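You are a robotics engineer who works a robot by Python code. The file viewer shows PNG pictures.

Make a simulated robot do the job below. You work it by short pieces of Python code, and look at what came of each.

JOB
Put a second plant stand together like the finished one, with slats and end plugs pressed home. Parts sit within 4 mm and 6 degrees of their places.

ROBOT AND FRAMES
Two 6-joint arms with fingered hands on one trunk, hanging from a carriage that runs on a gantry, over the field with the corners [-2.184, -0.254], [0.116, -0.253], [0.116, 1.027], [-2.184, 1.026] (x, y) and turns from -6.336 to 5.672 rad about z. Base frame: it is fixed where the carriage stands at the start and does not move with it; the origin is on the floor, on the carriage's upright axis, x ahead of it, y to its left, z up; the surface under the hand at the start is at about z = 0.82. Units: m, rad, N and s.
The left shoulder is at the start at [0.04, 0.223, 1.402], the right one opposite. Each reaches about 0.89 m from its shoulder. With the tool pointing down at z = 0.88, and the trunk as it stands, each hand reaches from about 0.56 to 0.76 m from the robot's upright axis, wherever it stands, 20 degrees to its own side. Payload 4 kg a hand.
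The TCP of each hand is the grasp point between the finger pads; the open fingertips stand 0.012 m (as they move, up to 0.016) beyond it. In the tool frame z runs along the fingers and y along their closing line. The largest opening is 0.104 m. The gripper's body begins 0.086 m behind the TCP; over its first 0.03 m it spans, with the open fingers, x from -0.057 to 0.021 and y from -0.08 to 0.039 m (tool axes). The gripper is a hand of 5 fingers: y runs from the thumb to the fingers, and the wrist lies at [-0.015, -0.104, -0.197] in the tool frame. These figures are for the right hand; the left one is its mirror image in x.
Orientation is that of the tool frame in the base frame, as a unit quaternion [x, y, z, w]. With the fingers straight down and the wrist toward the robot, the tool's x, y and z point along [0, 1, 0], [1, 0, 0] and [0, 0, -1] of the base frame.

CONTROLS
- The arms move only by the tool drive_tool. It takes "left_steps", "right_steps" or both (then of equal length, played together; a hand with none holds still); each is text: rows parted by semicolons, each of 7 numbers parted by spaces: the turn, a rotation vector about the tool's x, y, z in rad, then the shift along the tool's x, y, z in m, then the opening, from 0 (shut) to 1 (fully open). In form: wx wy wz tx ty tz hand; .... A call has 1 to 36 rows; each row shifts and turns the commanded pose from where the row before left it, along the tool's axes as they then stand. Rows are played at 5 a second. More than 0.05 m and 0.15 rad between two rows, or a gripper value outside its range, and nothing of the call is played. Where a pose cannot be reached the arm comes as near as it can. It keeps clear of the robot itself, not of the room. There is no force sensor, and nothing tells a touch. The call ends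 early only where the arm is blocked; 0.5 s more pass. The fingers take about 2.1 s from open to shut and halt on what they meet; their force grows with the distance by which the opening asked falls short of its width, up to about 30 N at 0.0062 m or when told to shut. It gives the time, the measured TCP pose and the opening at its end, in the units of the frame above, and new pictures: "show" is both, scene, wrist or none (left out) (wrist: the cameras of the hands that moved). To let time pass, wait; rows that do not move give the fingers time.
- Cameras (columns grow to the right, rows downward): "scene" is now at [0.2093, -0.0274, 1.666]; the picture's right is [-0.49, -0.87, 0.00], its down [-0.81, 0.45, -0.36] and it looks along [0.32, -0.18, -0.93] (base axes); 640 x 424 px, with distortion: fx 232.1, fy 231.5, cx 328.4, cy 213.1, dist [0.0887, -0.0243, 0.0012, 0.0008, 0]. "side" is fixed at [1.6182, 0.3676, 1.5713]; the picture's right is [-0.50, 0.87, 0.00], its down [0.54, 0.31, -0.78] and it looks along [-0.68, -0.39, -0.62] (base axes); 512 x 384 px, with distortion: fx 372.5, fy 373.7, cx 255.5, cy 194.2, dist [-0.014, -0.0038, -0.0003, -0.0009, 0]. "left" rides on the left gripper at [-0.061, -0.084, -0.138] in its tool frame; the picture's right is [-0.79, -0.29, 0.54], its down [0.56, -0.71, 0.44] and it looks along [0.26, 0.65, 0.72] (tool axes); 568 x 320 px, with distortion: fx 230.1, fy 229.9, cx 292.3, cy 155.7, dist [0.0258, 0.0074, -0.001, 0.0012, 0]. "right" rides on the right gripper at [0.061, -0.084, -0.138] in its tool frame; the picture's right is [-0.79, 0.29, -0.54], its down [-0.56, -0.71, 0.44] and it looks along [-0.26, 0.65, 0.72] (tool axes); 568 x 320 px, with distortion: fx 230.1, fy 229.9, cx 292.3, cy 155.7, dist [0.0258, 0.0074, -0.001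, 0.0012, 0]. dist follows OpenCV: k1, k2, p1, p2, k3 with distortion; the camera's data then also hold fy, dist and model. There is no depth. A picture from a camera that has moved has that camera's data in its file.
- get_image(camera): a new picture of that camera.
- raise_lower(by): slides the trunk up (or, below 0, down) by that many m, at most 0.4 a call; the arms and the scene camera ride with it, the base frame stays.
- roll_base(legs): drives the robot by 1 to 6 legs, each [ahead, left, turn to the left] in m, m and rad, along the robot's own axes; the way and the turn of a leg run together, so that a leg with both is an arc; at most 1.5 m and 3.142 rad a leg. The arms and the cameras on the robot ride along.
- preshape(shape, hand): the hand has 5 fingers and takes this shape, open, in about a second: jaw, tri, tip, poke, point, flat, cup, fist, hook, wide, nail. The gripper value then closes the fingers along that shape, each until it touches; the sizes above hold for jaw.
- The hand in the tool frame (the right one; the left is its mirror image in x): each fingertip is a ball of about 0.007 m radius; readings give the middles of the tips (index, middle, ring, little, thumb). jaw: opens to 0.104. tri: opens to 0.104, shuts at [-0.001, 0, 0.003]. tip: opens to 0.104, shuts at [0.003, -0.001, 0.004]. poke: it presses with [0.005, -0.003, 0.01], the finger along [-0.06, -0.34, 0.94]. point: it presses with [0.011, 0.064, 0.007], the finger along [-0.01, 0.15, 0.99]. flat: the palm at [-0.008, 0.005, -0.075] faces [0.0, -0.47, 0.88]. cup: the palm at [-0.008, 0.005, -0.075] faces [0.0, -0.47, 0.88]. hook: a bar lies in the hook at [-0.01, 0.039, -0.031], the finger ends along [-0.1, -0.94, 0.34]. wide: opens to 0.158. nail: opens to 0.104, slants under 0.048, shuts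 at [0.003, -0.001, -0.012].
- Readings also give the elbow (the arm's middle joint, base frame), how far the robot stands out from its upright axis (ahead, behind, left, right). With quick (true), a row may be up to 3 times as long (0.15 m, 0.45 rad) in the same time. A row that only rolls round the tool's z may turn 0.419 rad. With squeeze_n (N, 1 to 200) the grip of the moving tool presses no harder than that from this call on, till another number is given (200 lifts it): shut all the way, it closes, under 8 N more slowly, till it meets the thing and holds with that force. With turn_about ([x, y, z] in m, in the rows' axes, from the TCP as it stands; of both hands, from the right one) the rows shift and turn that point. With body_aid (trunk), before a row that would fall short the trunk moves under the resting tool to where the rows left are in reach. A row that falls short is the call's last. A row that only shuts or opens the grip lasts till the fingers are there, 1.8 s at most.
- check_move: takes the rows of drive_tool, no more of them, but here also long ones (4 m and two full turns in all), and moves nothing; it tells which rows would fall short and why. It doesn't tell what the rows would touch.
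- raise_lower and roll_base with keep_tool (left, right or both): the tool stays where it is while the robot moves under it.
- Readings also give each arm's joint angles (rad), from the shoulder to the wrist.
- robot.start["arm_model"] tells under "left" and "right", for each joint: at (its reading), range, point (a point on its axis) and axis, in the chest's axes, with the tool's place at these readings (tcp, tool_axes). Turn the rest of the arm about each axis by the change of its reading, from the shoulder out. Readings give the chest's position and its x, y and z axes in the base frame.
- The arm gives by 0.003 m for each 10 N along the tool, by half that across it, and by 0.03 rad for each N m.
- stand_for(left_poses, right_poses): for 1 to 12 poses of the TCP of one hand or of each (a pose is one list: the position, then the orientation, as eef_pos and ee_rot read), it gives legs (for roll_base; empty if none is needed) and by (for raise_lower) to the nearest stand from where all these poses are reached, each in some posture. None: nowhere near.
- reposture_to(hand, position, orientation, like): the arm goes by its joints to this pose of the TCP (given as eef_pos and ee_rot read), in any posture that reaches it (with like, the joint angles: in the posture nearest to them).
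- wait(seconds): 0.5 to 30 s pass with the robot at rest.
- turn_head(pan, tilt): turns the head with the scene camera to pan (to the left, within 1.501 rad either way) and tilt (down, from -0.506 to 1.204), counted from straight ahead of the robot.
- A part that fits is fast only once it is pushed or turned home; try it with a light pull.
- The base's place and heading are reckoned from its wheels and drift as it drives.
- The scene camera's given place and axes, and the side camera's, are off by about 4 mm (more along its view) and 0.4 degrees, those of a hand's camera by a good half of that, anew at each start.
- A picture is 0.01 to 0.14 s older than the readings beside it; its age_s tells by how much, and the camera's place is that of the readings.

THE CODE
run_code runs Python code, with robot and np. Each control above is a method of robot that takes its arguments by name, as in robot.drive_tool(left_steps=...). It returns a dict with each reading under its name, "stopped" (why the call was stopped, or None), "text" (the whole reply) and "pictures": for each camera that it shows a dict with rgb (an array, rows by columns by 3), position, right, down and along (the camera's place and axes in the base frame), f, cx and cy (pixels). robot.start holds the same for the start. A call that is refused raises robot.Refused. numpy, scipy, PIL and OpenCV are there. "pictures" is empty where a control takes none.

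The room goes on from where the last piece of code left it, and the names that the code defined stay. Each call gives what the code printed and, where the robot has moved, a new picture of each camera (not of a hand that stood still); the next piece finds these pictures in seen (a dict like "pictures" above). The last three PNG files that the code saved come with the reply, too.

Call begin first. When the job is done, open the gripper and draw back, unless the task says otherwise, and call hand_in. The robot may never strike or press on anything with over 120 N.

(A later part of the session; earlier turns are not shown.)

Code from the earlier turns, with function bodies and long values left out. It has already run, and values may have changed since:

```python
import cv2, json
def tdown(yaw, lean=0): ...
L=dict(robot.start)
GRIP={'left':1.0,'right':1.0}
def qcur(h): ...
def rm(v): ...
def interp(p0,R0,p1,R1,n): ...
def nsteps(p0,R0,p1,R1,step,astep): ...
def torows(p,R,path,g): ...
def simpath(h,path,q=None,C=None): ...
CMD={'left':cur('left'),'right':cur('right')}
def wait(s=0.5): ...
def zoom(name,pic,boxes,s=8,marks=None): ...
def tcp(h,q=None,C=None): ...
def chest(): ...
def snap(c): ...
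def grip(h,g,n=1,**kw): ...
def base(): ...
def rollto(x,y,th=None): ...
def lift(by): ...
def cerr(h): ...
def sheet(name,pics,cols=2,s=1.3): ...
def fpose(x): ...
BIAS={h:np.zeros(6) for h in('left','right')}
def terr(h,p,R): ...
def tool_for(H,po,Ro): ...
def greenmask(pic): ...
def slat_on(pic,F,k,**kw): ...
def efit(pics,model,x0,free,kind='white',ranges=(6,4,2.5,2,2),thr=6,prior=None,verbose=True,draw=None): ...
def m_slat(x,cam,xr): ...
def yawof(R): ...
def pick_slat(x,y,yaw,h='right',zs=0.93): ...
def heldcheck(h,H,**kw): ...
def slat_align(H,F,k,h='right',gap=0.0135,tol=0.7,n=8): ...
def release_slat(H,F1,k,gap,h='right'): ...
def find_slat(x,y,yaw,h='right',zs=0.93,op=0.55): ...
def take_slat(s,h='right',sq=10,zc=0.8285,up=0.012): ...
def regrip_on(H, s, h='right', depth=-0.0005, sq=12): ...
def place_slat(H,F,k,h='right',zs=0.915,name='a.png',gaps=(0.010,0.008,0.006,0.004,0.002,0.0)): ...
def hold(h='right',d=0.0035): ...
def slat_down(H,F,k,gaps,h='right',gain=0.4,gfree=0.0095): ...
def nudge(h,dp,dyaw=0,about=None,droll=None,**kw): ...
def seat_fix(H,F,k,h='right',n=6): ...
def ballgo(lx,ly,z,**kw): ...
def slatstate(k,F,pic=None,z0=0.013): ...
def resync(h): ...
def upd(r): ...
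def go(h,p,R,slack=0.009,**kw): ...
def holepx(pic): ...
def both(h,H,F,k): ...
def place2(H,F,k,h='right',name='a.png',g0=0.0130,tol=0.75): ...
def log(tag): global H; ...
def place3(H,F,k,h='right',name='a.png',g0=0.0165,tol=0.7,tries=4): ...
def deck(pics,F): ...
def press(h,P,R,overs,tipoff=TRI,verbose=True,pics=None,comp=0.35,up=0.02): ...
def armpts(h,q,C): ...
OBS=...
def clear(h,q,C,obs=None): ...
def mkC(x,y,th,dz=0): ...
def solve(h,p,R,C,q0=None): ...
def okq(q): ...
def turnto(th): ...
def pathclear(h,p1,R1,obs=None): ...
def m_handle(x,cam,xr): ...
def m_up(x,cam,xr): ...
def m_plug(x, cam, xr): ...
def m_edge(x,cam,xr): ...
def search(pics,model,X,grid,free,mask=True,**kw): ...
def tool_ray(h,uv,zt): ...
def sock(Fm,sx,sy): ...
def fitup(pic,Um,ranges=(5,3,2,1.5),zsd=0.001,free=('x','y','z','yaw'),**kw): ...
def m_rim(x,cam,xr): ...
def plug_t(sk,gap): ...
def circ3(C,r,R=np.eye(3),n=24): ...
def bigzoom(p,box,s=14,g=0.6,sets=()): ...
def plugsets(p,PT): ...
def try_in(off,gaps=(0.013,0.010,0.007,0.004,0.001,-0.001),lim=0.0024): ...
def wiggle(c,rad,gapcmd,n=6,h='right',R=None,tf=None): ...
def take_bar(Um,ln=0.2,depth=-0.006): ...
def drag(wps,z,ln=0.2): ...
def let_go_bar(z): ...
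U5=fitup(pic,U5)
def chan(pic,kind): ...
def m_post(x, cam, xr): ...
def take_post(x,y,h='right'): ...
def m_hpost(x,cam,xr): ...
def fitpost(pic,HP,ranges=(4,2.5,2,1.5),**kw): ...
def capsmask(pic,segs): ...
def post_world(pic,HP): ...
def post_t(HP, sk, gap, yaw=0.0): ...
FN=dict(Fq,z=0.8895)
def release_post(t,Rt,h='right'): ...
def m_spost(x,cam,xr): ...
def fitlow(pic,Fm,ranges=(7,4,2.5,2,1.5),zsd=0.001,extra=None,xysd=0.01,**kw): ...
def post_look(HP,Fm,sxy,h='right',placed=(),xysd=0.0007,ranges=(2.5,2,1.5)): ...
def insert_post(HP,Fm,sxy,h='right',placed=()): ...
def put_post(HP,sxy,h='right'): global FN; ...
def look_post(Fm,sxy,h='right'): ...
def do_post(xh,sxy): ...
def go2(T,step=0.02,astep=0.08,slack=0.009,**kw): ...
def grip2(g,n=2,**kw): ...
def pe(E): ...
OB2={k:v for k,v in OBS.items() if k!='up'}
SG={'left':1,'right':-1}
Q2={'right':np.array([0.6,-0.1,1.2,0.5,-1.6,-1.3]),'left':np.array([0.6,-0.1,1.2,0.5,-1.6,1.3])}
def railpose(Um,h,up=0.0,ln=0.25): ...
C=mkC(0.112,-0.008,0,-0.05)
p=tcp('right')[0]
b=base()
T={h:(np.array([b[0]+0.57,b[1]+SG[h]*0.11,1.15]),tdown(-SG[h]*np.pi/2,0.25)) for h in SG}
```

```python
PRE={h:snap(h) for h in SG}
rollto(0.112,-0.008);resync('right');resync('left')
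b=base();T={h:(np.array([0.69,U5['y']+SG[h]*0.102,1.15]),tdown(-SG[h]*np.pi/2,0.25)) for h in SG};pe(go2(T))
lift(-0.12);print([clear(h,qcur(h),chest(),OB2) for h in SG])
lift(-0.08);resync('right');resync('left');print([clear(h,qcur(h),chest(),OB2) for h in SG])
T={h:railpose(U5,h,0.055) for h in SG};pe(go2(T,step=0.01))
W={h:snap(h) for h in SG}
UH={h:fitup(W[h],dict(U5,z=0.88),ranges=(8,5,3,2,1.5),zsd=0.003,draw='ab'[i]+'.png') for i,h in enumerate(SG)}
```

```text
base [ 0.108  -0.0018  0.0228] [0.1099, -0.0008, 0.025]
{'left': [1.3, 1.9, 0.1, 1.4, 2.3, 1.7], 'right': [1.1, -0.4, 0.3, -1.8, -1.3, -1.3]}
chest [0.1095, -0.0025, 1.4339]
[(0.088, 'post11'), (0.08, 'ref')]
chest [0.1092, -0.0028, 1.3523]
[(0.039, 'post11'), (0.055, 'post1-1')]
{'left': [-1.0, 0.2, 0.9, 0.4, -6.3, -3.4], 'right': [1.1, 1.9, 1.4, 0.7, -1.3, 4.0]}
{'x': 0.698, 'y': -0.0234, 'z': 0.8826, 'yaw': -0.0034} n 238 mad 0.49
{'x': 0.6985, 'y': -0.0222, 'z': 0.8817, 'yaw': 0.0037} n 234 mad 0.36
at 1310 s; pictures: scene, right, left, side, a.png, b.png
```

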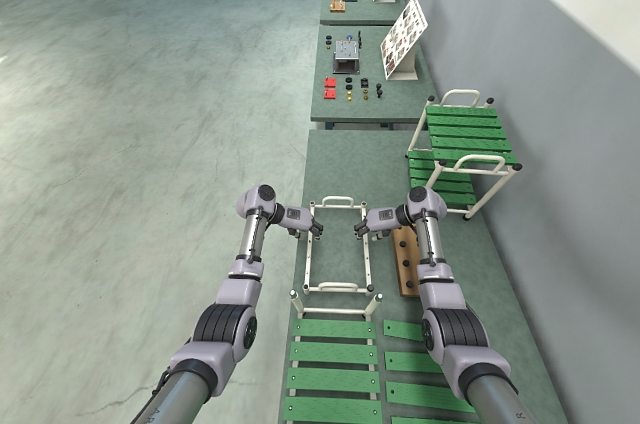

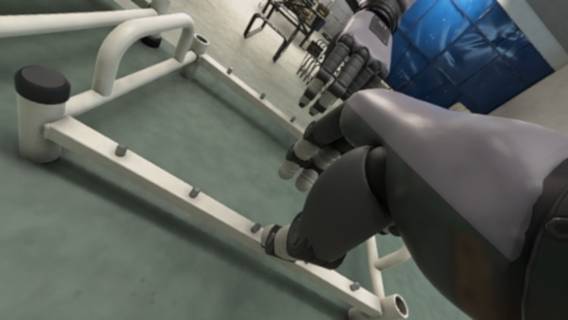

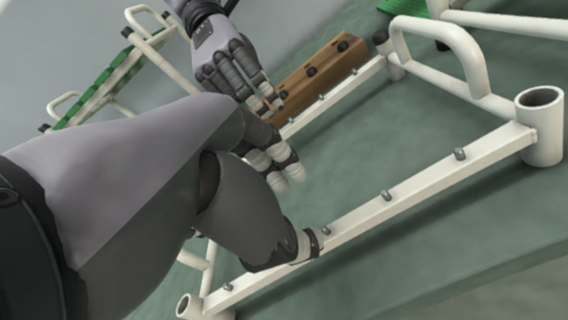

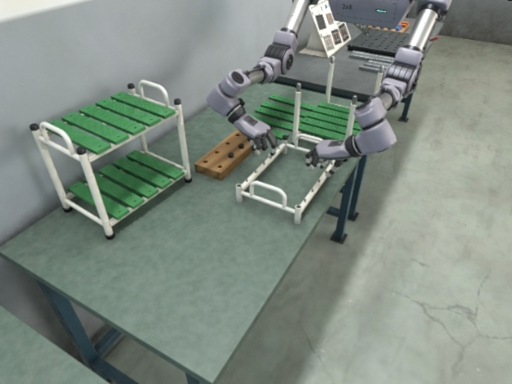

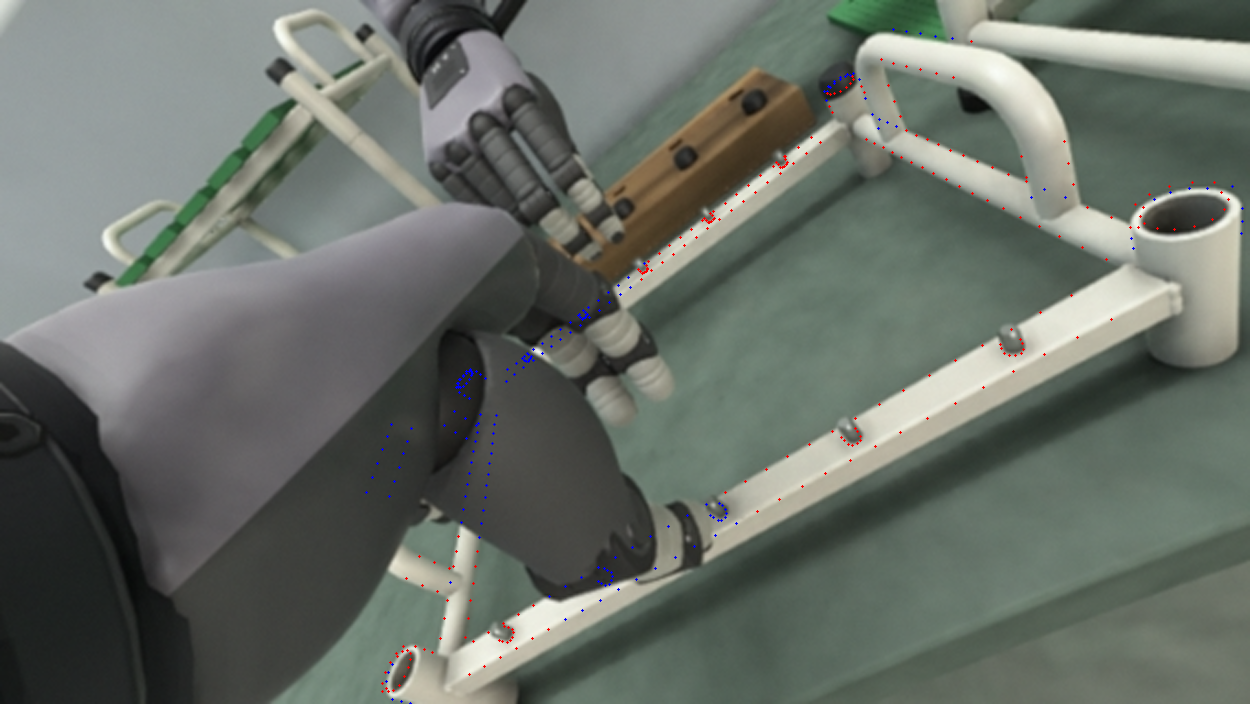

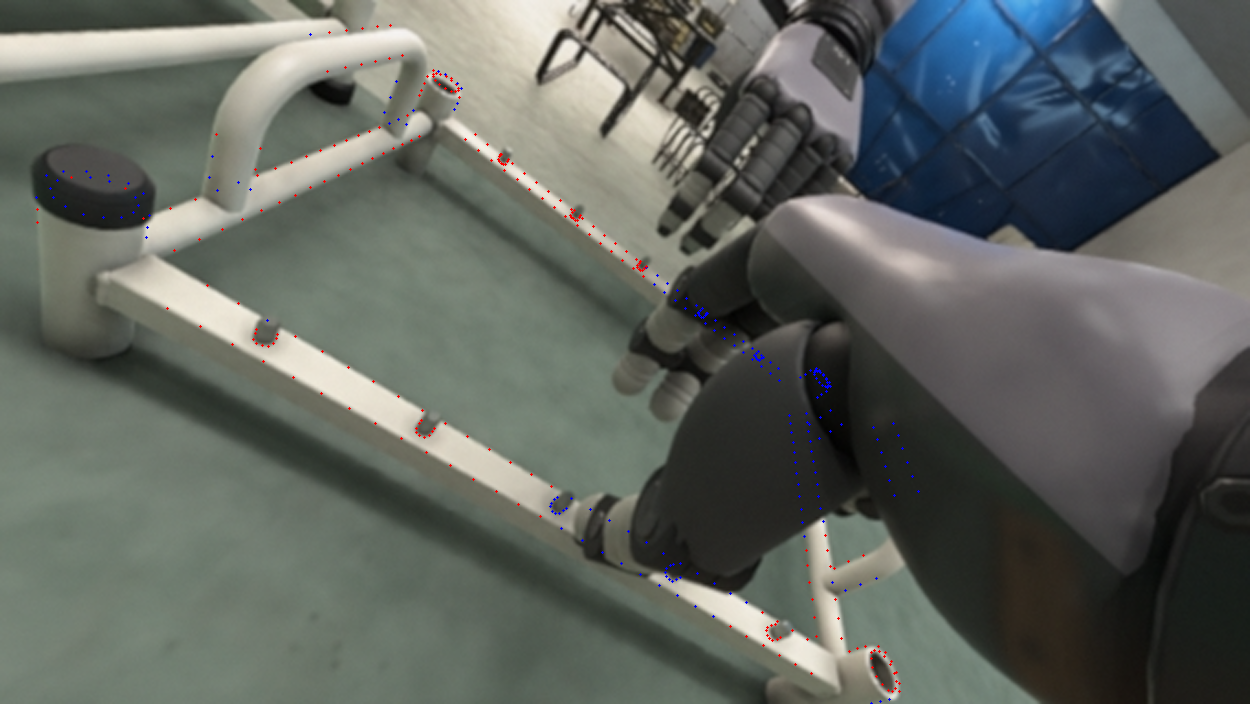

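```python
import inspect
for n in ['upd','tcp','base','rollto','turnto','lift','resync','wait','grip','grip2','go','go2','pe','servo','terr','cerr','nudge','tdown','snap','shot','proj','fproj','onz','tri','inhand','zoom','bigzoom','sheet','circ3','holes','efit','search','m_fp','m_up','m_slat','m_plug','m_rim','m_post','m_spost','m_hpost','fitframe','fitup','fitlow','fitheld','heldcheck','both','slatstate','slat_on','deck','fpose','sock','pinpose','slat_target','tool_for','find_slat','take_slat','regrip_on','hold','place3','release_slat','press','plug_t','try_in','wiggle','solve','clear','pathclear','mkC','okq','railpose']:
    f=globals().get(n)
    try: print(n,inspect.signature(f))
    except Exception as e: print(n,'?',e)
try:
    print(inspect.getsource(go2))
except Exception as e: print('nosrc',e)
print(U5,UH,FN)
print(tcp('left'),tcp('right'))
print(railpose(U5,'left',0),railpose(U5,'right',0))
print(BIAS)
```

```text
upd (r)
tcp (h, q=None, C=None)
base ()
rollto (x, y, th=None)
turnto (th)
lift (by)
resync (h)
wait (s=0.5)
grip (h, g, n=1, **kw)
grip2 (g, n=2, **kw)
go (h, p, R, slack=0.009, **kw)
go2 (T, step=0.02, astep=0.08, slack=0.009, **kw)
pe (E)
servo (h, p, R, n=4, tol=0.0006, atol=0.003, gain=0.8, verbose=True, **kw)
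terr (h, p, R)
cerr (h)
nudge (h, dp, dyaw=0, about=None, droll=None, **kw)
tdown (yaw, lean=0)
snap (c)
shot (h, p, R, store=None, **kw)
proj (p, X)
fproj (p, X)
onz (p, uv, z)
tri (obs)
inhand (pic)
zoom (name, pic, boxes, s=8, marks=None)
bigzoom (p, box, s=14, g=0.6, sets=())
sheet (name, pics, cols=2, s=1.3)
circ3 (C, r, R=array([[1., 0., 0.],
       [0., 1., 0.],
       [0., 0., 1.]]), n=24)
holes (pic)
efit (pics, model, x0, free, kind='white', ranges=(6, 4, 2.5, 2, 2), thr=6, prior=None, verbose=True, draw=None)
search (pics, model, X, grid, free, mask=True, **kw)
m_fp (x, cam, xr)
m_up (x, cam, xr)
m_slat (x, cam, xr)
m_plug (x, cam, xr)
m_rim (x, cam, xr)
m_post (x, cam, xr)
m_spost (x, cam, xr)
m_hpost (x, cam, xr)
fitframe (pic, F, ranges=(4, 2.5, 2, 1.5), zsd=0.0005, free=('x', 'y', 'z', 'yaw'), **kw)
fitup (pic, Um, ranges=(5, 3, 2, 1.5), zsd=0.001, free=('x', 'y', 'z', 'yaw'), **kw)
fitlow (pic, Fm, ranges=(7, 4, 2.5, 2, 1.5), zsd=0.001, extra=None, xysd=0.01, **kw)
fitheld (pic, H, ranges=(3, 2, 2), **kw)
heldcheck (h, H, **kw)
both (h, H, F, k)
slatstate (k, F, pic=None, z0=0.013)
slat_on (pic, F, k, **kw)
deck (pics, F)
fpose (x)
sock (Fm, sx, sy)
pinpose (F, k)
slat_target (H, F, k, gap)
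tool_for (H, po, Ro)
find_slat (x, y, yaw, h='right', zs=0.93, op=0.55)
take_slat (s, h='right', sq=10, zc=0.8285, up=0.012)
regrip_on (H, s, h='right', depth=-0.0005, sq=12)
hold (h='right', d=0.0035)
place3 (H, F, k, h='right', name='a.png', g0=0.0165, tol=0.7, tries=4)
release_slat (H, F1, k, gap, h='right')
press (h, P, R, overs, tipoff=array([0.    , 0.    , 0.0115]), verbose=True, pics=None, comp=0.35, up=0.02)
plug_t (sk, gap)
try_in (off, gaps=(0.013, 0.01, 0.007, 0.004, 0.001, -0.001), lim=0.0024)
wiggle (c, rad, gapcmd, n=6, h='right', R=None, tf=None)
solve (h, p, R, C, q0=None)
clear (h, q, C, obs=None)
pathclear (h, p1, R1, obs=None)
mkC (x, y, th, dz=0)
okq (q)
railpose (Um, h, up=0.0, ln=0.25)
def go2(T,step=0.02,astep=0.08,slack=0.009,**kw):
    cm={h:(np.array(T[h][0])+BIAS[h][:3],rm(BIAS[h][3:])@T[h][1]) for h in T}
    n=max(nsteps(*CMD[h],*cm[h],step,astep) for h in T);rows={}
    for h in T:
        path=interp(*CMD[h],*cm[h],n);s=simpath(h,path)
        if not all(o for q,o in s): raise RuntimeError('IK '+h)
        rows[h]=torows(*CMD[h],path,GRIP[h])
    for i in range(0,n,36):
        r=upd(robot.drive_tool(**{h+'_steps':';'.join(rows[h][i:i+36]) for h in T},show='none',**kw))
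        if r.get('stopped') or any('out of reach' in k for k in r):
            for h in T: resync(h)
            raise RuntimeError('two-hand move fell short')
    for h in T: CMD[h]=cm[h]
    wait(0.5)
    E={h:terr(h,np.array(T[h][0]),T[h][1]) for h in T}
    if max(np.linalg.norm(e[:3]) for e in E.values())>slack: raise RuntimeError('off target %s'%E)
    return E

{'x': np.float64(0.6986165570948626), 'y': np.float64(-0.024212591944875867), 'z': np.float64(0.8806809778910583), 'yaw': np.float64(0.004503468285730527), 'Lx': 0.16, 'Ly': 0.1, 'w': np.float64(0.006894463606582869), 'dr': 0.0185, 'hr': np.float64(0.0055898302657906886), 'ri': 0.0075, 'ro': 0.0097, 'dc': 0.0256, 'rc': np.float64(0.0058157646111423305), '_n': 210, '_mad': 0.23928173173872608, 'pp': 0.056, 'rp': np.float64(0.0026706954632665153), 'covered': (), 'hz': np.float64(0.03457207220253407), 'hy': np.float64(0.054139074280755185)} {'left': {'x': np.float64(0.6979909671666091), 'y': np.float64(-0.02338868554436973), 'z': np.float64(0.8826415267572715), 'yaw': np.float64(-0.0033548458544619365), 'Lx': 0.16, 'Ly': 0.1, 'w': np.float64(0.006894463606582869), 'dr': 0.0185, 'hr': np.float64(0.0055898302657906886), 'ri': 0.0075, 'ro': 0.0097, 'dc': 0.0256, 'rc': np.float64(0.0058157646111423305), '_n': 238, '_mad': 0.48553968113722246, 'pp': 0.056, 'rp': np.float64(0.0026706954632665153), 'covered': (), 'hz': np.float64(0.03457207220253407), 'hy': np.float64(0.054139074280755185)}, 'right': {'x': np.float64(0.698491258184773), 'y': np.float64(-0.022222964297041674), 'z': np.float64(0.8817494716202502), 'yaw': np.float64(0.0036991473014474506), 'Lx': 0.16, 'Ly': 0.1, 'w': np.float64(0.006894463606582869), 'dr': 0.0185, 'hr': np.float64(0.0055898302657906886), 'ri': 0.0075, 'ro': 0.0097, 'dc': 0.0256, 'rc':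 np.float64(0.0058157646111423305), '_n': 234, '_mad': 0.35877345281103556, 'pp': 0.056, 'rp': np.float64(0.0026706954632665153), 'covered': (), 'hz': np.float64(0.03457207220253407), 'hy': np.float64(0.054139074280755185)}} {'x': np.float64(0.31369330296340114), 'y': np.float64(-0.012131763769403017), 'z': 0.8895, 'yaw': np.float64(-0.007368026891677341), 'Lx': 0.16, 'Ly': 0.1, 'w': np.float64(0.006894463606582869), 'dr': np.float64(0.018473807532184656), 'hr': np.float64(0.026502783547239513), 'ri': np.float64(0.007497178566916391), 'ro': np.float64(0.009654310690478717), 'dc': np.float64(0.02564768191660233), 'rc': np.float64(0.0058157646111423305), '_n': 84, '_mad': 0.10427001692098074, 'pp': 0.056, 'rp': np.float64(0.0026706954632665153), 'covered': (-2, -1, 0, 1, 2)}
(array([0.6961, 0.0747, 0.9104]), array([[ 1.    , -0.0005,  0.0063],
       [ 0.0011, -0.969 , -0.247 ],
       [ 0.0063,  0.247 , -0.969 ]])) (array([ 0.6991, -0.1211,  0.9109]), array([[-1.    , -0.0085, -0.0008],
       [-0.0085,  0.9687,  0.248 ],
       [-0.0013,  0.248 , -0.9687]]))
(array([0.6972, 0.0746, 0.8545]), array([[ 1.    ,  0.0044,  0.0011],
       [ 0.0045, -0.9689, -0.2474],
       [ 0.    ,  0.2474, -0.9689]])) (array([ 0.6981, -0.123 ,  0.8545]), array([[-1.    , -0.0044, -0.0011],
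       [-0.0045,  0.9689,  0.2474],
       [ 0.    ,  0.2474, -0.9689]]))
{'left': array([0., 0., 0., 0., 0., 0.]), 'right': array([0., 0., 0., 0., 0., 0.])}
at 1310 s; pictures: none, as the robot has not moved
```

```python
sheet('a.png',[snap('left'),snap('right'),cv2.resize(snap('scene')['rgb'],(568,320)),cv2.resize(snap('side')['rgb'],(568,320))])
```

```text
at 1310 s; pictures: a.png
```

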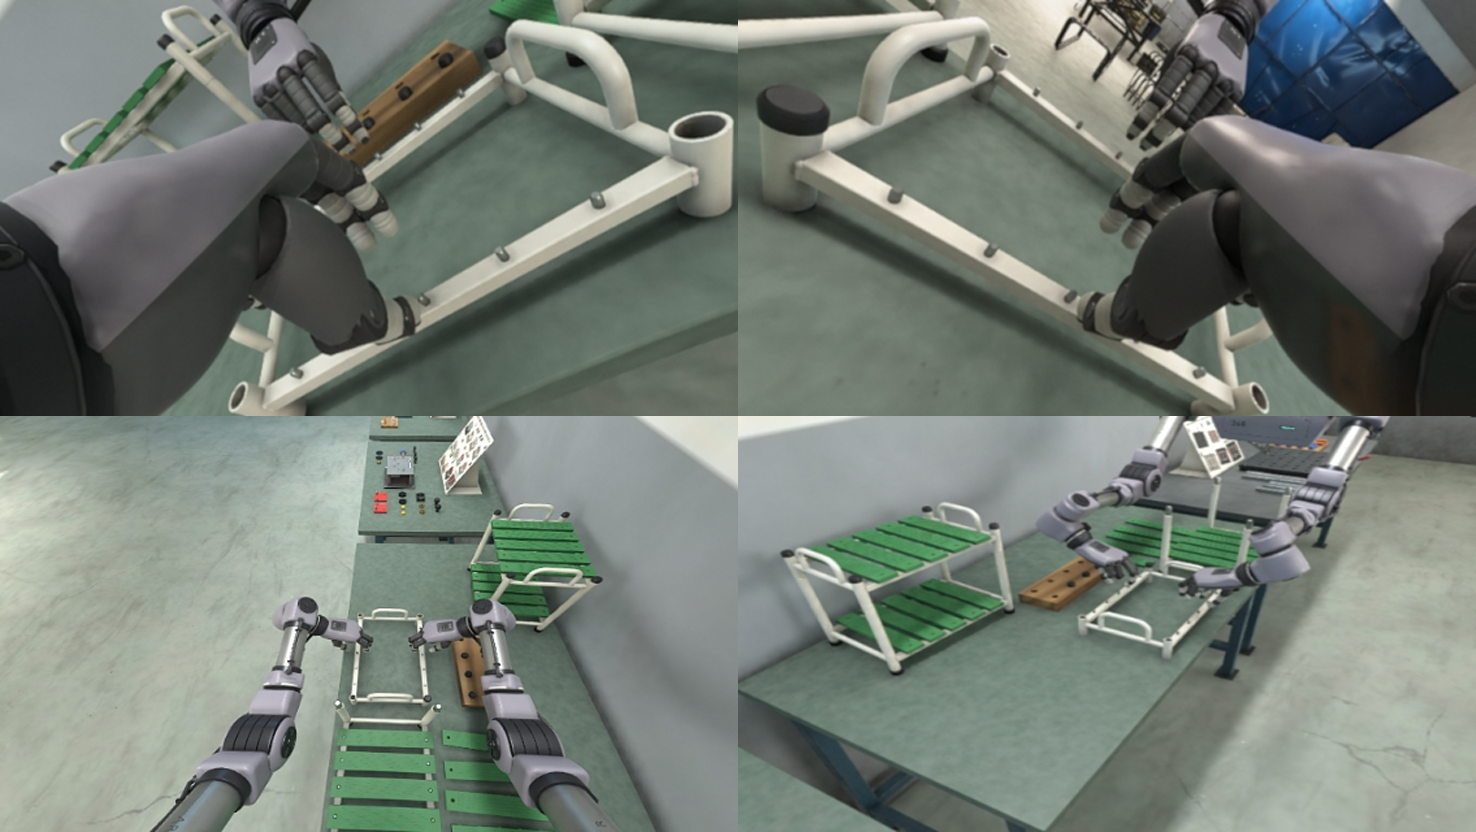

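```python
U6=dict(U5,x=0.6984,y=-0.0228,z=0.8812,yaw=0.002)
HS=('left','right')
pe(go2({h:railpose(U6,h,0.02) for h in HS},step=0.012))
pe(go2({h:railpose(U6,h,0.0) for h in HS},step=0.005))
W={h:snap(h) for h in HS}
UH={h:fitup(W[h],U6) for h in HS}
for h in HS: print(h,L[h+'_fingertips'],L[h+'_opening'],clear(h,qcur(h),chest(),{k:v for k,v in OB2.items() if k!='table'}))
sheet('a.png',[W['left'],W['right']],1,2)
```

```text
{'left': [-0.9, -0.5, -0.5, 0.2, -3.6, -1.1], 'right': [0.5, 0.9, 1.2, 0.6, 1.7, -2.9]}
{'left': [-0.5, -1.1, -0.9, -0.3, -3.3, -0.1], 'right': [-0.7, 0.1, -0.2, 0.5, 3.2, -3.1]}
{'x': 0.6968, 'y': -0.0232, 'z': 0.8816, 'yaw': 0.0001} n 154 mad 0.39
{'x': 0.6977, 'y': -0.0233, 'z': 0.881, 'yaw': 0.0025} n 159 mad 0.22
left [[-0.0084, 0.0262, 0.0037], [0.0105, 0.0263, 0.0038], [0.0258, -0.0067, -0.0547], [0.0419, -0.0099, -0.0615], [-0.0004, -0.0273, 0.0033]] 0.0368 (0.039, 'post11')
right [[0.0073, 0.0261, 0.0042], [-0.0099, 0.0256, 0.004], [-0.0262, -0.0067, -0.055], [-0.0428, -0.0099, -0.0621], [0.0005, -0.0269, 0.003]] 0.036 (0.046, 'post1-1')
at 1314 s; pictures: scene, right, left, side, a.png
```

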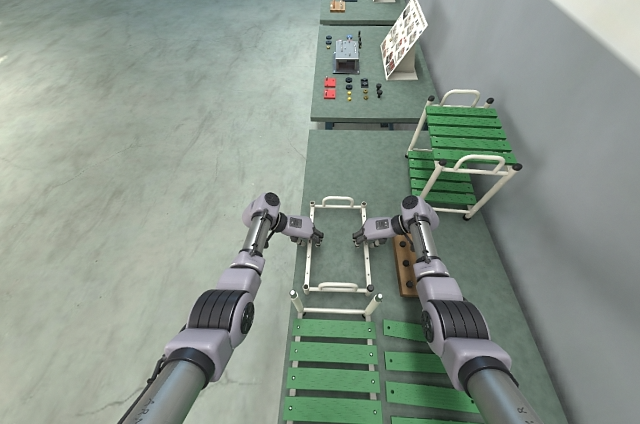

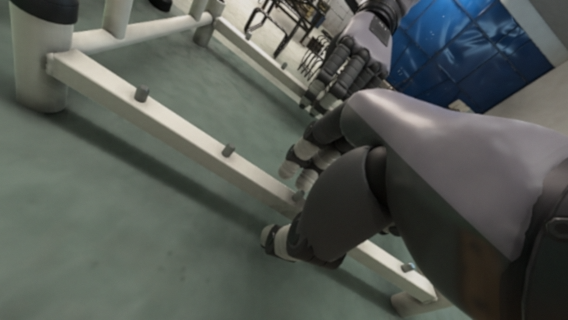

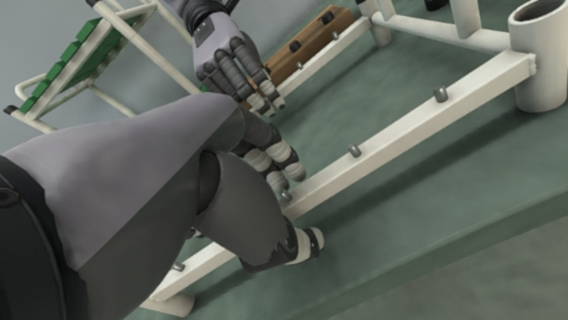

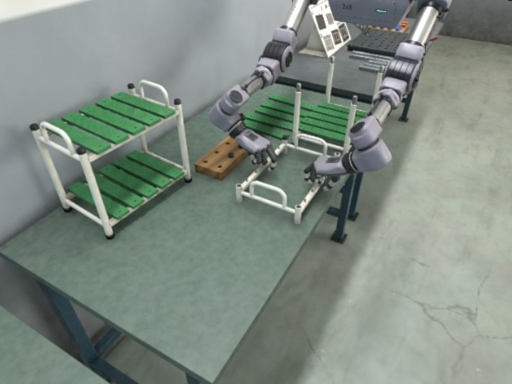

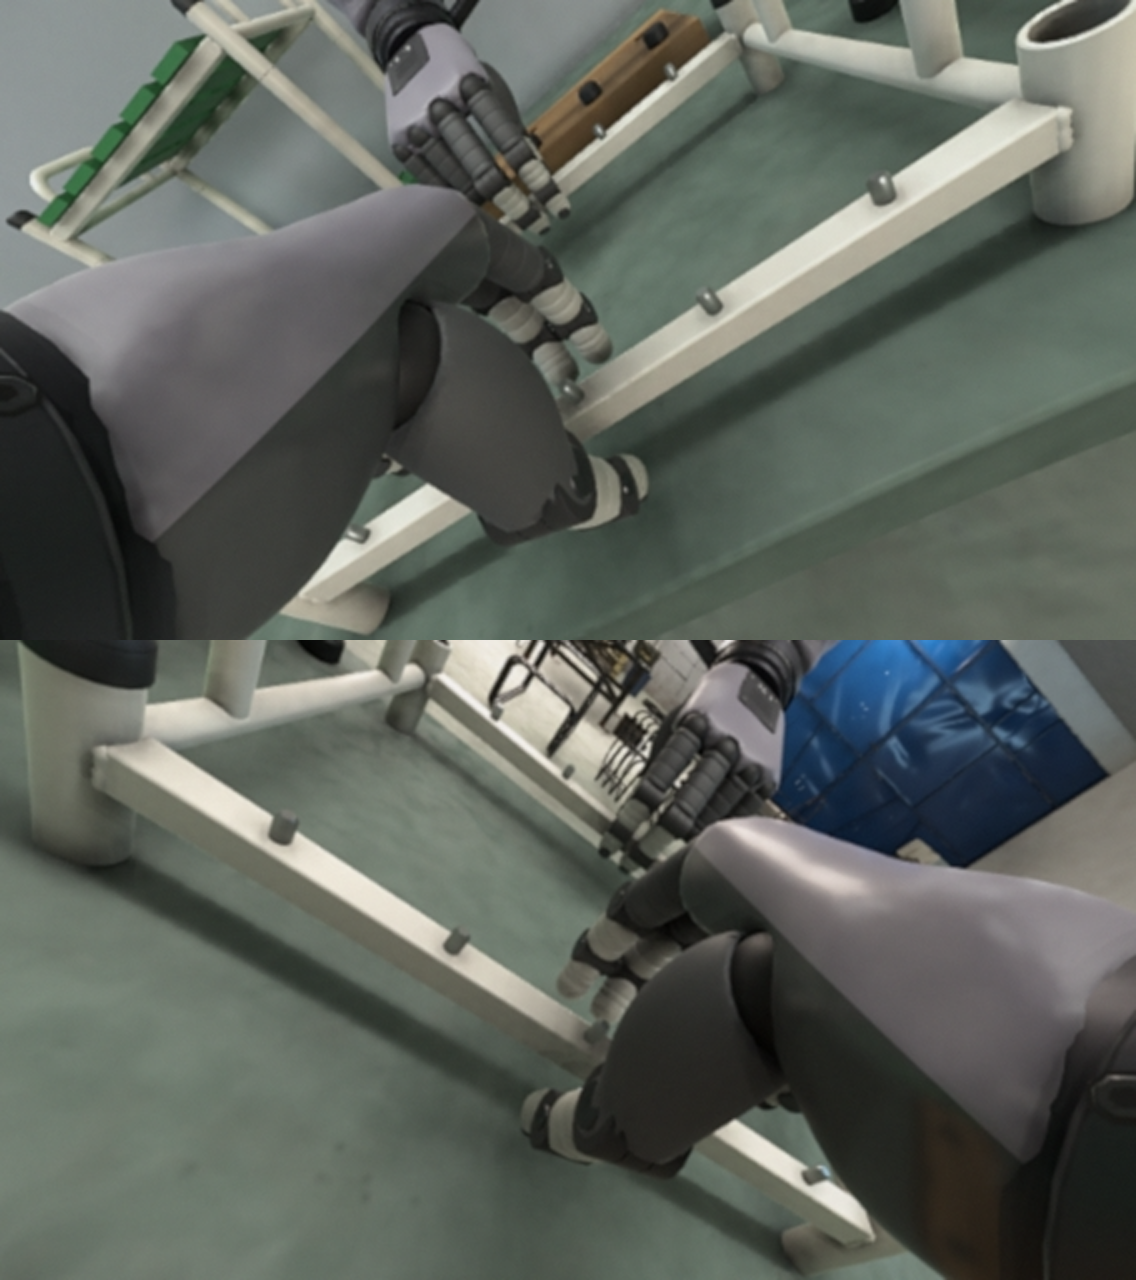

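```python
U6=dict(U6,x=0.6975,y=-0.0232)
pe(go2({h:railpose(U6,h,-0.001) for h in HS},step=0.005))
grip2(0.0,3,squeeze_n=18)
wait(0.5)
for h in HS: print(h,L[h+'_fingertips'][0],L[h+'_fingertips'][1],L[h+'_fingertips'][4],L[h+'_opening'],cerr(h))
W={h:snap(h) for h in HS}
UH={h:fitup(W[h],U6) for h in HS}
pe(go2({h:railpose(U6,h,0.011) for h in HS},step=0.004))
FR=['x','y','z','yaw','pitch','roll']
def fitup6(pic,Um,ranges=(5,3,2,1.5),**kw):
    return efit([dict(pic,mask=greenmask(pic))],m_up,dict({'pitch':0,'roll':0},**Um),FR,ranges=ranges,prior={'z':0.003,'pitch':0.05,'roll':0.05},**kw)
for i in range(3):
    W={h:snap(h) for h in HS}
    UH={h:fitup6(W[h],dict(U6,z=U6['z']+0.012)) for h in HS}
    print([L[h+'_opening'] for h in HS])
    if i<2: wait(4)
sheet('a.png',[W['left'],W['right']],1,2)
```

```text
{'left': [-0.5, -0.4, 0.0, 0.5, -4.3, -0.1], 'right': [-0.7, 0.4, -0.2, 0.4, 2.2, -3.0]}
left [-0.0055, 0.01, 0.0044] [0.0097, 0.0086, 0.0036] [0.0, -0.0129, 0.0024] 0.0053 [-1.  -0.4 -1.  -1.  -4.4 -1.8]
right [0.0054, 0.0062, 0.0054] [-0.0098, 0.0071, 0.0032] [-0.0001, -0.0147, 0.0029] 0.0035 [-1.   1.6 -1.   4.3  2.8 -2.5]
{'x': 0.6966, 'y': -0.0228, 'z': 0.8812, 'yaw': -0.001} n 159 mad 0.46
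{'x': 0.6976, 'y': -0.0227, 'z': 0.881, 'yaw': 0.0044} n 157 mad 0.26
{'left': [-1.9, -1.0, -1.6, -1.8, -4.1, -0.7], 'right': [-0.8, 3.1, -2.9, 4.4, 2.8, -1.7]}
{'x': 0.6961, 'y': -0.0235, 'z': 0.8925, 'yaw': 0.0113, 'pitch': -0.0116, 'roll': 0.0018} n 165 mad 0.34
{'x': 0.6969, 'y': -0.0227, 'z': 0.892, 'yaw': 0.0106, 'pitch': -0.0099, 'roll': 0.0063} n 156 mad 0.22
[0.0052, 0.0024]
{'x': 0.6964, 'y': -0.0234, 'z': 0.8926, 'yaw': 0.0094, 'pitch': 0.0016, 'roll': -0.0002} n 158 mad 0.34
{'x': 0.6972, 'y': -0.0226, 'z': 0.8921, 'yaw': 0.011, 'pitch': 0.0029, 'roll': 0.0037} n 146 mad 0.23
[0.0053, 0.0034]
{'x': 0.6967, 'y': -0.0235, 'z': 0.8926, 'yaw': 0.0104, 'pitch': 0.0097, 'roll': -0.0001} n 161 mad 0.35
{'x': 0.6976, 'y': -0.0239, 'z': 0.8917, 'yaw': 0.0109, 'pitch': 0.011, 'roll': 0.0024} n 146 mad 0.21
[0.0051, 0.0028]
at 1328 s; pictures: scene, right, left, side, a.png
```

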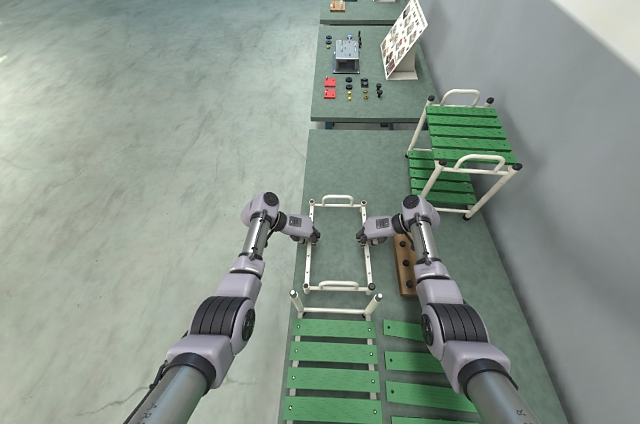

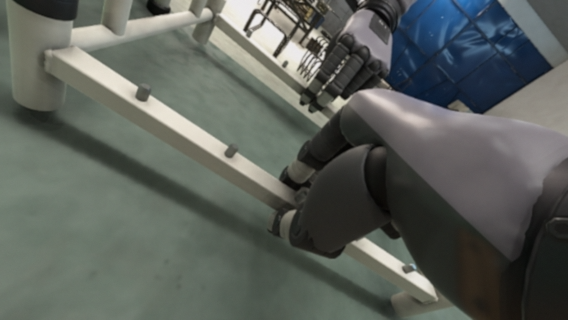

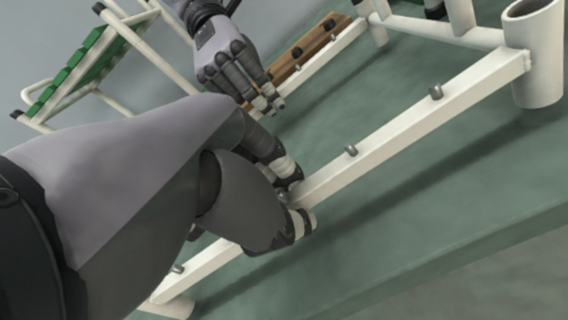

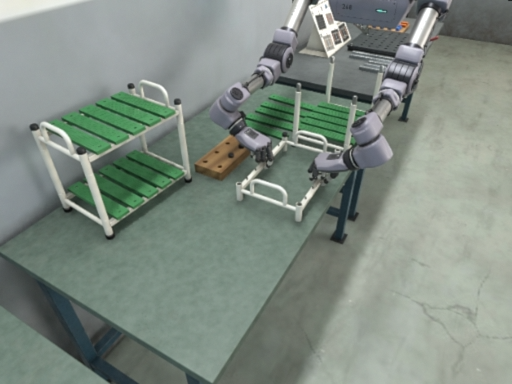

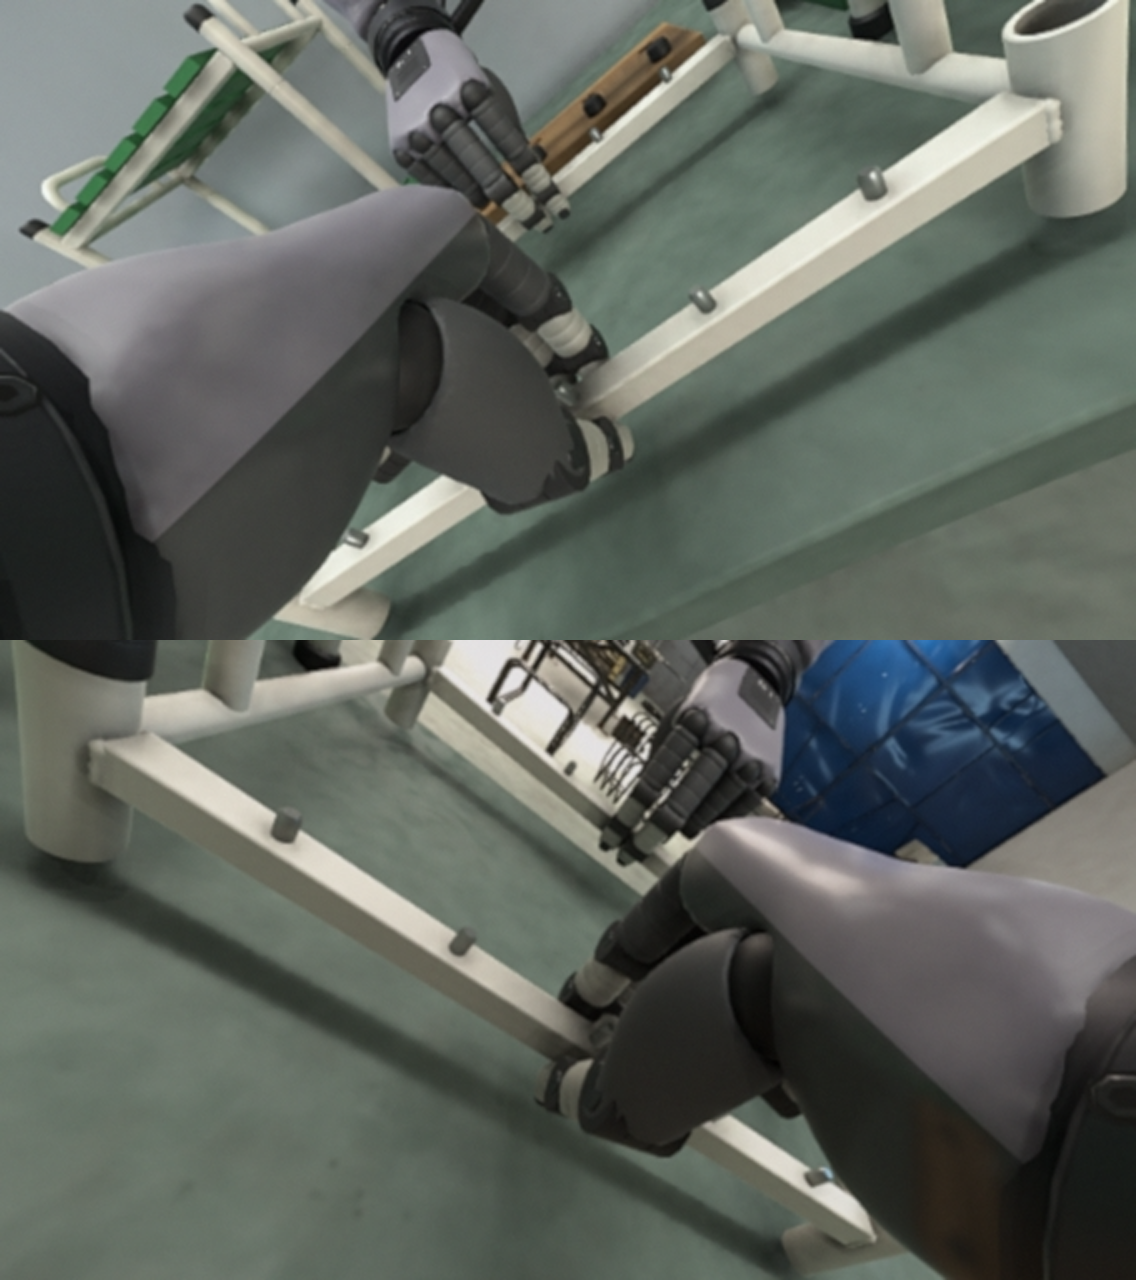

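```python
for i in range(4):
    wait(4)
    W={h:snap(h) for h in HS}
    UH={h:fitup6(W[h],UH[h]) for h in HS}
    print([L[h+'_opening'] for h in HS])
for h in HS: print(h,L[h+'_fingertips'][0],L[h+'_fingertips'][1],L[h+'_fingertips'][4],L[h+'_opening'],cerr(h))
zoom('a.png',W['left'],[(230,130,350,260)],6);zoom('b.png',W['right'],[(240,130,360,260)],6)
```

```text
{'x': 0.6971, 'y': -0.0234, 'z': 0.8925, 'yaw': 0.0097, 'pitch': 0.0259, 'roll': 0.0012} n 157 mad 0.33
{'x': 0.6981, 'y': -0.0241, 'z': 0.8916, 'yaw': 0.0093, 'pitch': 0.0283, 'roll': 0.0025} n 144 mad 0.22
[0.0051, 0.0022]
{'x': 0.6969, 'y': -0.0238, 'z': 0.8927, 'yaw': 0.0108, 'pitch': 0.0177, 'roll': 0.0008} n 162 mad 0.32
{'x': 0.6976, 'y': -0.0227, 'z': 0.892, 'yaw': 0.0125, 'pitch': 0.0195, 'roll': 0.0051} n 146 mad 0.19
[0.0053, 0.0026]
{'x': 0.6969, 'y': -0.0238, 'z': 0.8927, 'yaw': 0.0098, 'pitch': 0.0183, 'roll': 0.001} n 158 mad 0.34
{'x': 0.6976, 'y': -0.0227, 'z': 0.892, 'yaw': 0.0123, 'pitch': 0.0196, 'roll': 0.0049} n 146 mad 0.22
[0.0053, 0.0026]
{'x': 0.6977, 'y': -0.0234, 'z': 0.8933, 'yaw': 0.0087, 'pitch': 0.0233, 'roll': 0.0023} n 158 mad 0.35
{'x': 0.6979, 'y': -0.0227, 'z': 0.8921, 'yaw': 0.0105, 'pitch': 0.0263, 'roll': 0.0053} n 146 mad 0.23
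[0.0058, 0.0026]
left [-0.0061, 0.0096, 0.0042] [0.0102, 0.0085, 0.0047] [0.0002, -0.0133, 0.0024] 0.0058 [-1.4 -0.9 -1.  -1.9 -5.3  0. ]
right [0.0054, 0.0062, 0.0054] [-0.0103, 0.0073, 0.0049] [0.0002, -0.0167, 0.0041] 0.0026 [-0.9  3.1 -2.9  4.4  3.6 -2.3]
at 1344 s; pictures: scene, side, a.png, b.png
```

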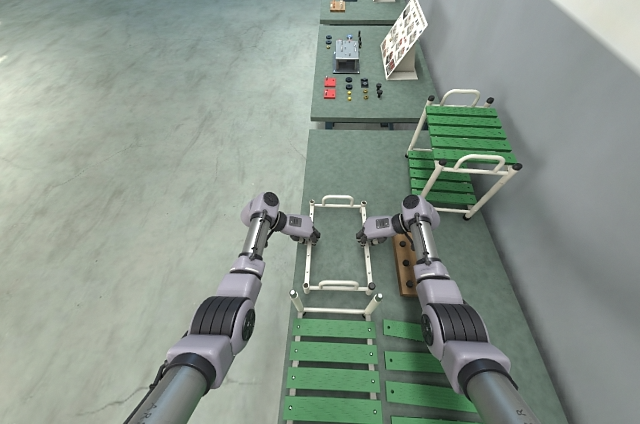

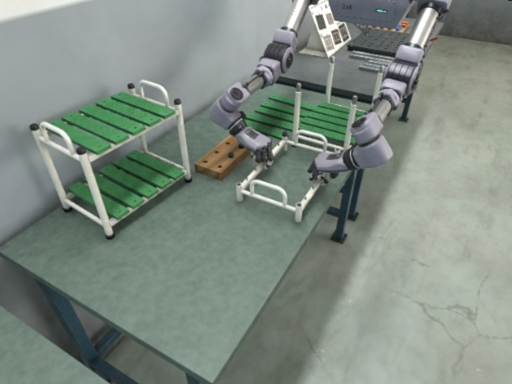

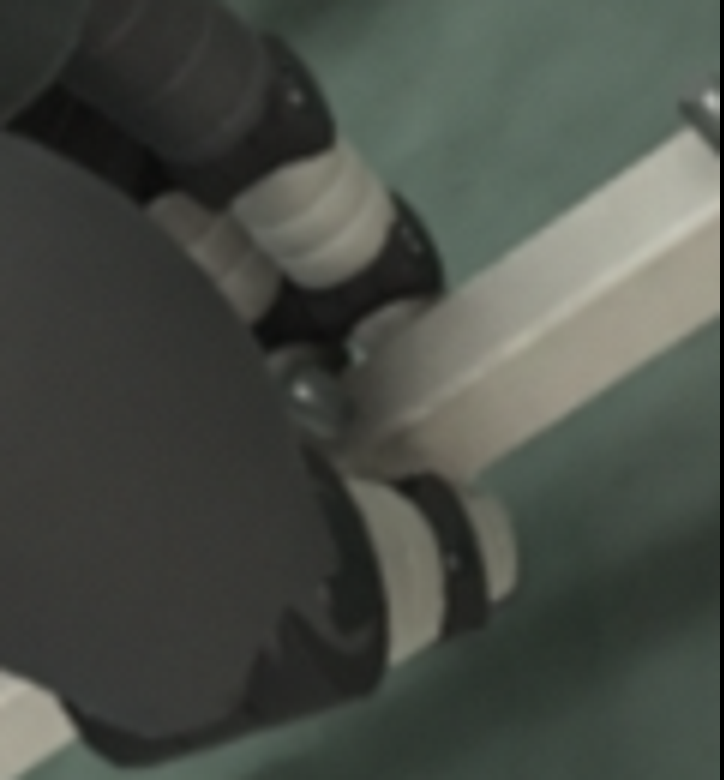

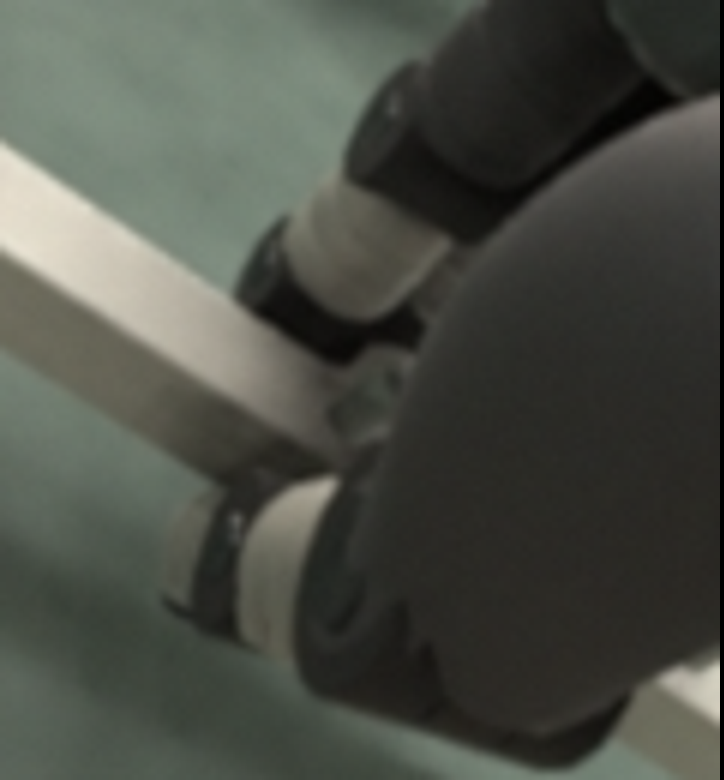

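```python
grip2(0.0,3,squeeze_n=200)
for i in range(5):
    W={h:snap(h) for h in HS}
    UH={h:fitup6(W[h],UH[h]) for h in HS}
    print([L[h+'_opening'] for h in HS])
    if i<4: wait(3)
for h in HS: print(h,L[h+'_fingertips'][0],L[h+'_fingertips'][1],L[h+'_fingertips'][4],L[h+'_opening'],cerr(h))
```

```text
{'x': 0.6975, 'y': -0.0223, 'z': 0.8926, 'yaw': 0.0124, 'pitch': 0.0208, 'roll': 0.0045} n 159 mad 0.35
{'x': 0.6982, 'y': -0.0239, 'z': 0.8926, 'yaw': 0.0109, 'pitch': 0.0244, 'roll': 0.0063} n 154 mad 0.23
[0.0044, 0.0001]
{'x': 0.6977, 'y': -0.0227, 'z': 0.8929, 'yaw': 0.0128, 'pitch': 0.0236, 'roll': 0.0034} n 160 mad 0.33
{'x': 0.6982, 'y': -0.024, 'z': 0.8925, 'yaw': 0.0113, 'pitch': 0.0247, 'roll': 0.0076} n 156 mad 0.23
[0.004, 0.0001]
{'x': 0.6972, 'y': -0.0227, 'z': 0.8926, 'yaw': 0.0105, 'pitch': 0.0253, 'roll': 0.0039} n 160 mad 0.31
{'x': 0.6979, 'y': -0.0228, 'z': 0.893, 'yaw': 0.0112, 'pitch': 0.0249, 'roll': 0.0089} n 155 mad 0.24
[0.004, 0.0001]
{'x': 0.6979, 'y': -0.024, 'z': 0.8941, 'yaw': 0.0134, 'pitch': 0.0165, 'roll': 0.0016} n 158 mad 0.30
{'x': 0.6981, 'y': -0.0227, 'z': 0.893, 'yaw': 0.0135, 'pitch': 0.0197, 'roll': 0.0083} n 154 mad 0.23
[0.004, 0.0001]
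{'x': 0.697, 'y': -0.0236, 'z': 0.8926, 'yaw': 0.0138, 'pitch': 0.0203, 'roll': 0.0029} n 160 mad 0.34
{'x': 0.6982, 'y': -0.0226, 'z': 0.893, 'yaw': 0.0131, 'pitch': 0.0199, 'roll': 0.0082} n 154 mad 0.24
[0.0039, 0.0001]
left [-0.0061, 0.0096, 0.0042] [0.0102, 0.0085, 0.0047] [0.0003, -0.0118, 0.0031] 0.0039 [-2.2 -1.2 -1.8 -2.8 -3.  -0.7]
right [0.0066, 0.0044, 0.0058] [-0.0099, 0.0055, 0.0047] [-0.0004, -0.0161, 0.0033] 0.0001 [-0.4  3.5 -2.   6.4  1.6 -2.3]
at 1356 s; pictures: scene, side
```

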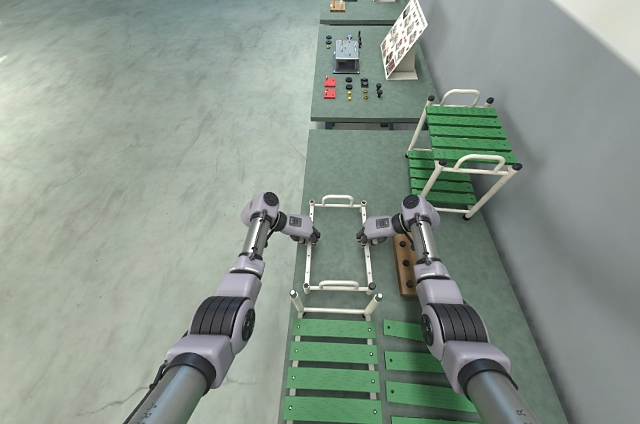

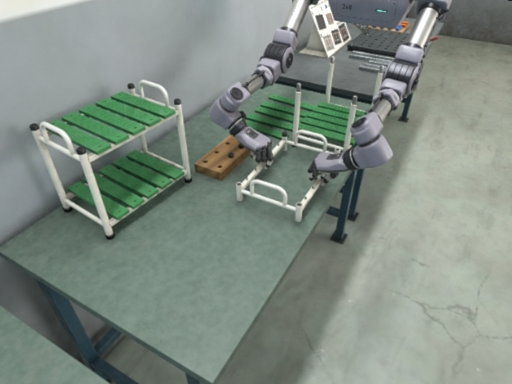

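```python
for dx in(0,-0.04,-0.07):
    for dz in(0.05,0.02,0,-0.03,-0.05):
        o=[]
        for h in HS:
            p,R=CMD[h];ok,cl,q=pathclear(h,p+[dx,0,dz],R,{'wall':OB2['wall']});o.append((ok,q.tolist()))
        print(dx,dz,o)
lift(0.06)
W={h:snap(h) for h in HS}
UH={h:fitup6(W[h],dict(UH[h],z=UH[h]['z']+0.06)) for h in HS}
print([L[h+'_opening'] for h in HS],[cerr(h) for h in HS])
```

```text
0 0.05 [(True, [0.72, -0.09, 1.0, 0.83, -1.64, -1.44]), (True, [0.68, 0.04, 1.07, 0.94, -1.68, -1.43])]
0 0.02 [(True, [0.74, -0.08, 0.86, 0.83, -1.56, -1.52]), (True, [0.7, 0.04, 0.94, 0.93, -1.62, -1.52])]
0 0 [(True, [0.78, -0.08, 0.73, 0.84, -1.5, -1.59]), (True, [0.72, 0.04, 0.83, 0.92, -1.57, -1.58])]
0 -0.03 [(False, [0.93, -0.07, 0.33, 0.88, -1.34, -1.78]), (True, [0.81, 0.04, 0.58, 0.93, -1.46, -1.72])]
0 -0.05 [(False, [0.88, -0.07, 0.39, 0.86, -1.34, -1.77]), (False, [0.96, 0.03, 0.22, 0.95, -1.33, -1.89])]
-0.04 0.05 [(True, [0.56, -0.1, 1.27, 0.82, -1.73, -1.36]), (True, [0.53, 0.05, 1.33, 0.96, -1.74, -1.34])]
-0.04 0.02 [(True, [0.56, -0.09, 1.17, 0.82, -1.66, -1.43]), (True, [0.53, 0.04, 1.24, 0.94, -1.69, -1.42])]
-0.04 0 [(True, [0.57, -0.09, 1.09, 0.82, -1.61, -1.48]), (True, [0.54, 0.04, 1.16, 0.93, -1.64, -1.47])]
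-0.04 -0.03 [(True, [0.6, -0.09, 0.95, 0.83, -1.54, -1.57]), (True, [0.56, 0.04, 1.02, 0.93, -1.58, -1.56])]
-0.04 -0.05 [(True, [0.63, -0.08, 0.83, 0.83, -1.48, -1.63]), (True, [0.59, 0.04, 0.91, 0.93, -1.53, -1.63])]
-0.07 0.05 [(True, [0.46, -0.11, 1.44, 0.82, -1.78, -1.32]), (True, [0.43, 0.05, 1.49, 0.97, -1.77, -1.29])]
-0.07 0.02 [(True, [0.46, -0.1, 1.35, 0.81, -1.71, -1.39]), (True, [0.42, 0.05, 1.4, 0.95, -1.72, -1.36])]
-0.07 0 [(True, [0.46, -0.1, 1.28, 0.81, -1.67, -1.44]), (True, [0.42, 0.04, 1.34, 0.94, -1.68, -1.42])]
-0.07 -0.03 [(True, [0.47, -0.09, 1.16, 0.81, -1.6, -1.51]), (True, [0.44, 0.04, 1.22, 0.93, -1.62, -1.5])]
-0.07 -0.05 [(True, [0.49, -0.09, 1.07, 0.82, -1.55, -1.57]), (True, [0.45, 0.04, 1.13, 0.93, -1.58, -1.56])]
chest [0.1072, -0.0019, 1.4114]
{'x': 0.6958, 'y': -0.022, 'z': 0.9531, 'yaw': 0.0107, 'pitch': 0.0187, 'roll': 0.0027} n 149 mad 0.34
{'x': 0.696, 'y': -0.022, 'z': 0.9522, 'yaw': 0.0089, 'pitch': 0.02, 'roll': 0.0076} n 149 mad 0.27
[0.0039, 0.0001] [array([-1.5, -0.1, -0.7, -3.4, -3.7, -0.8]), array([-1.4,  3.5, -2.1,  6.4,  2.6, -2.2])]
at 1358 s; pictures: scene, right, left, side
```

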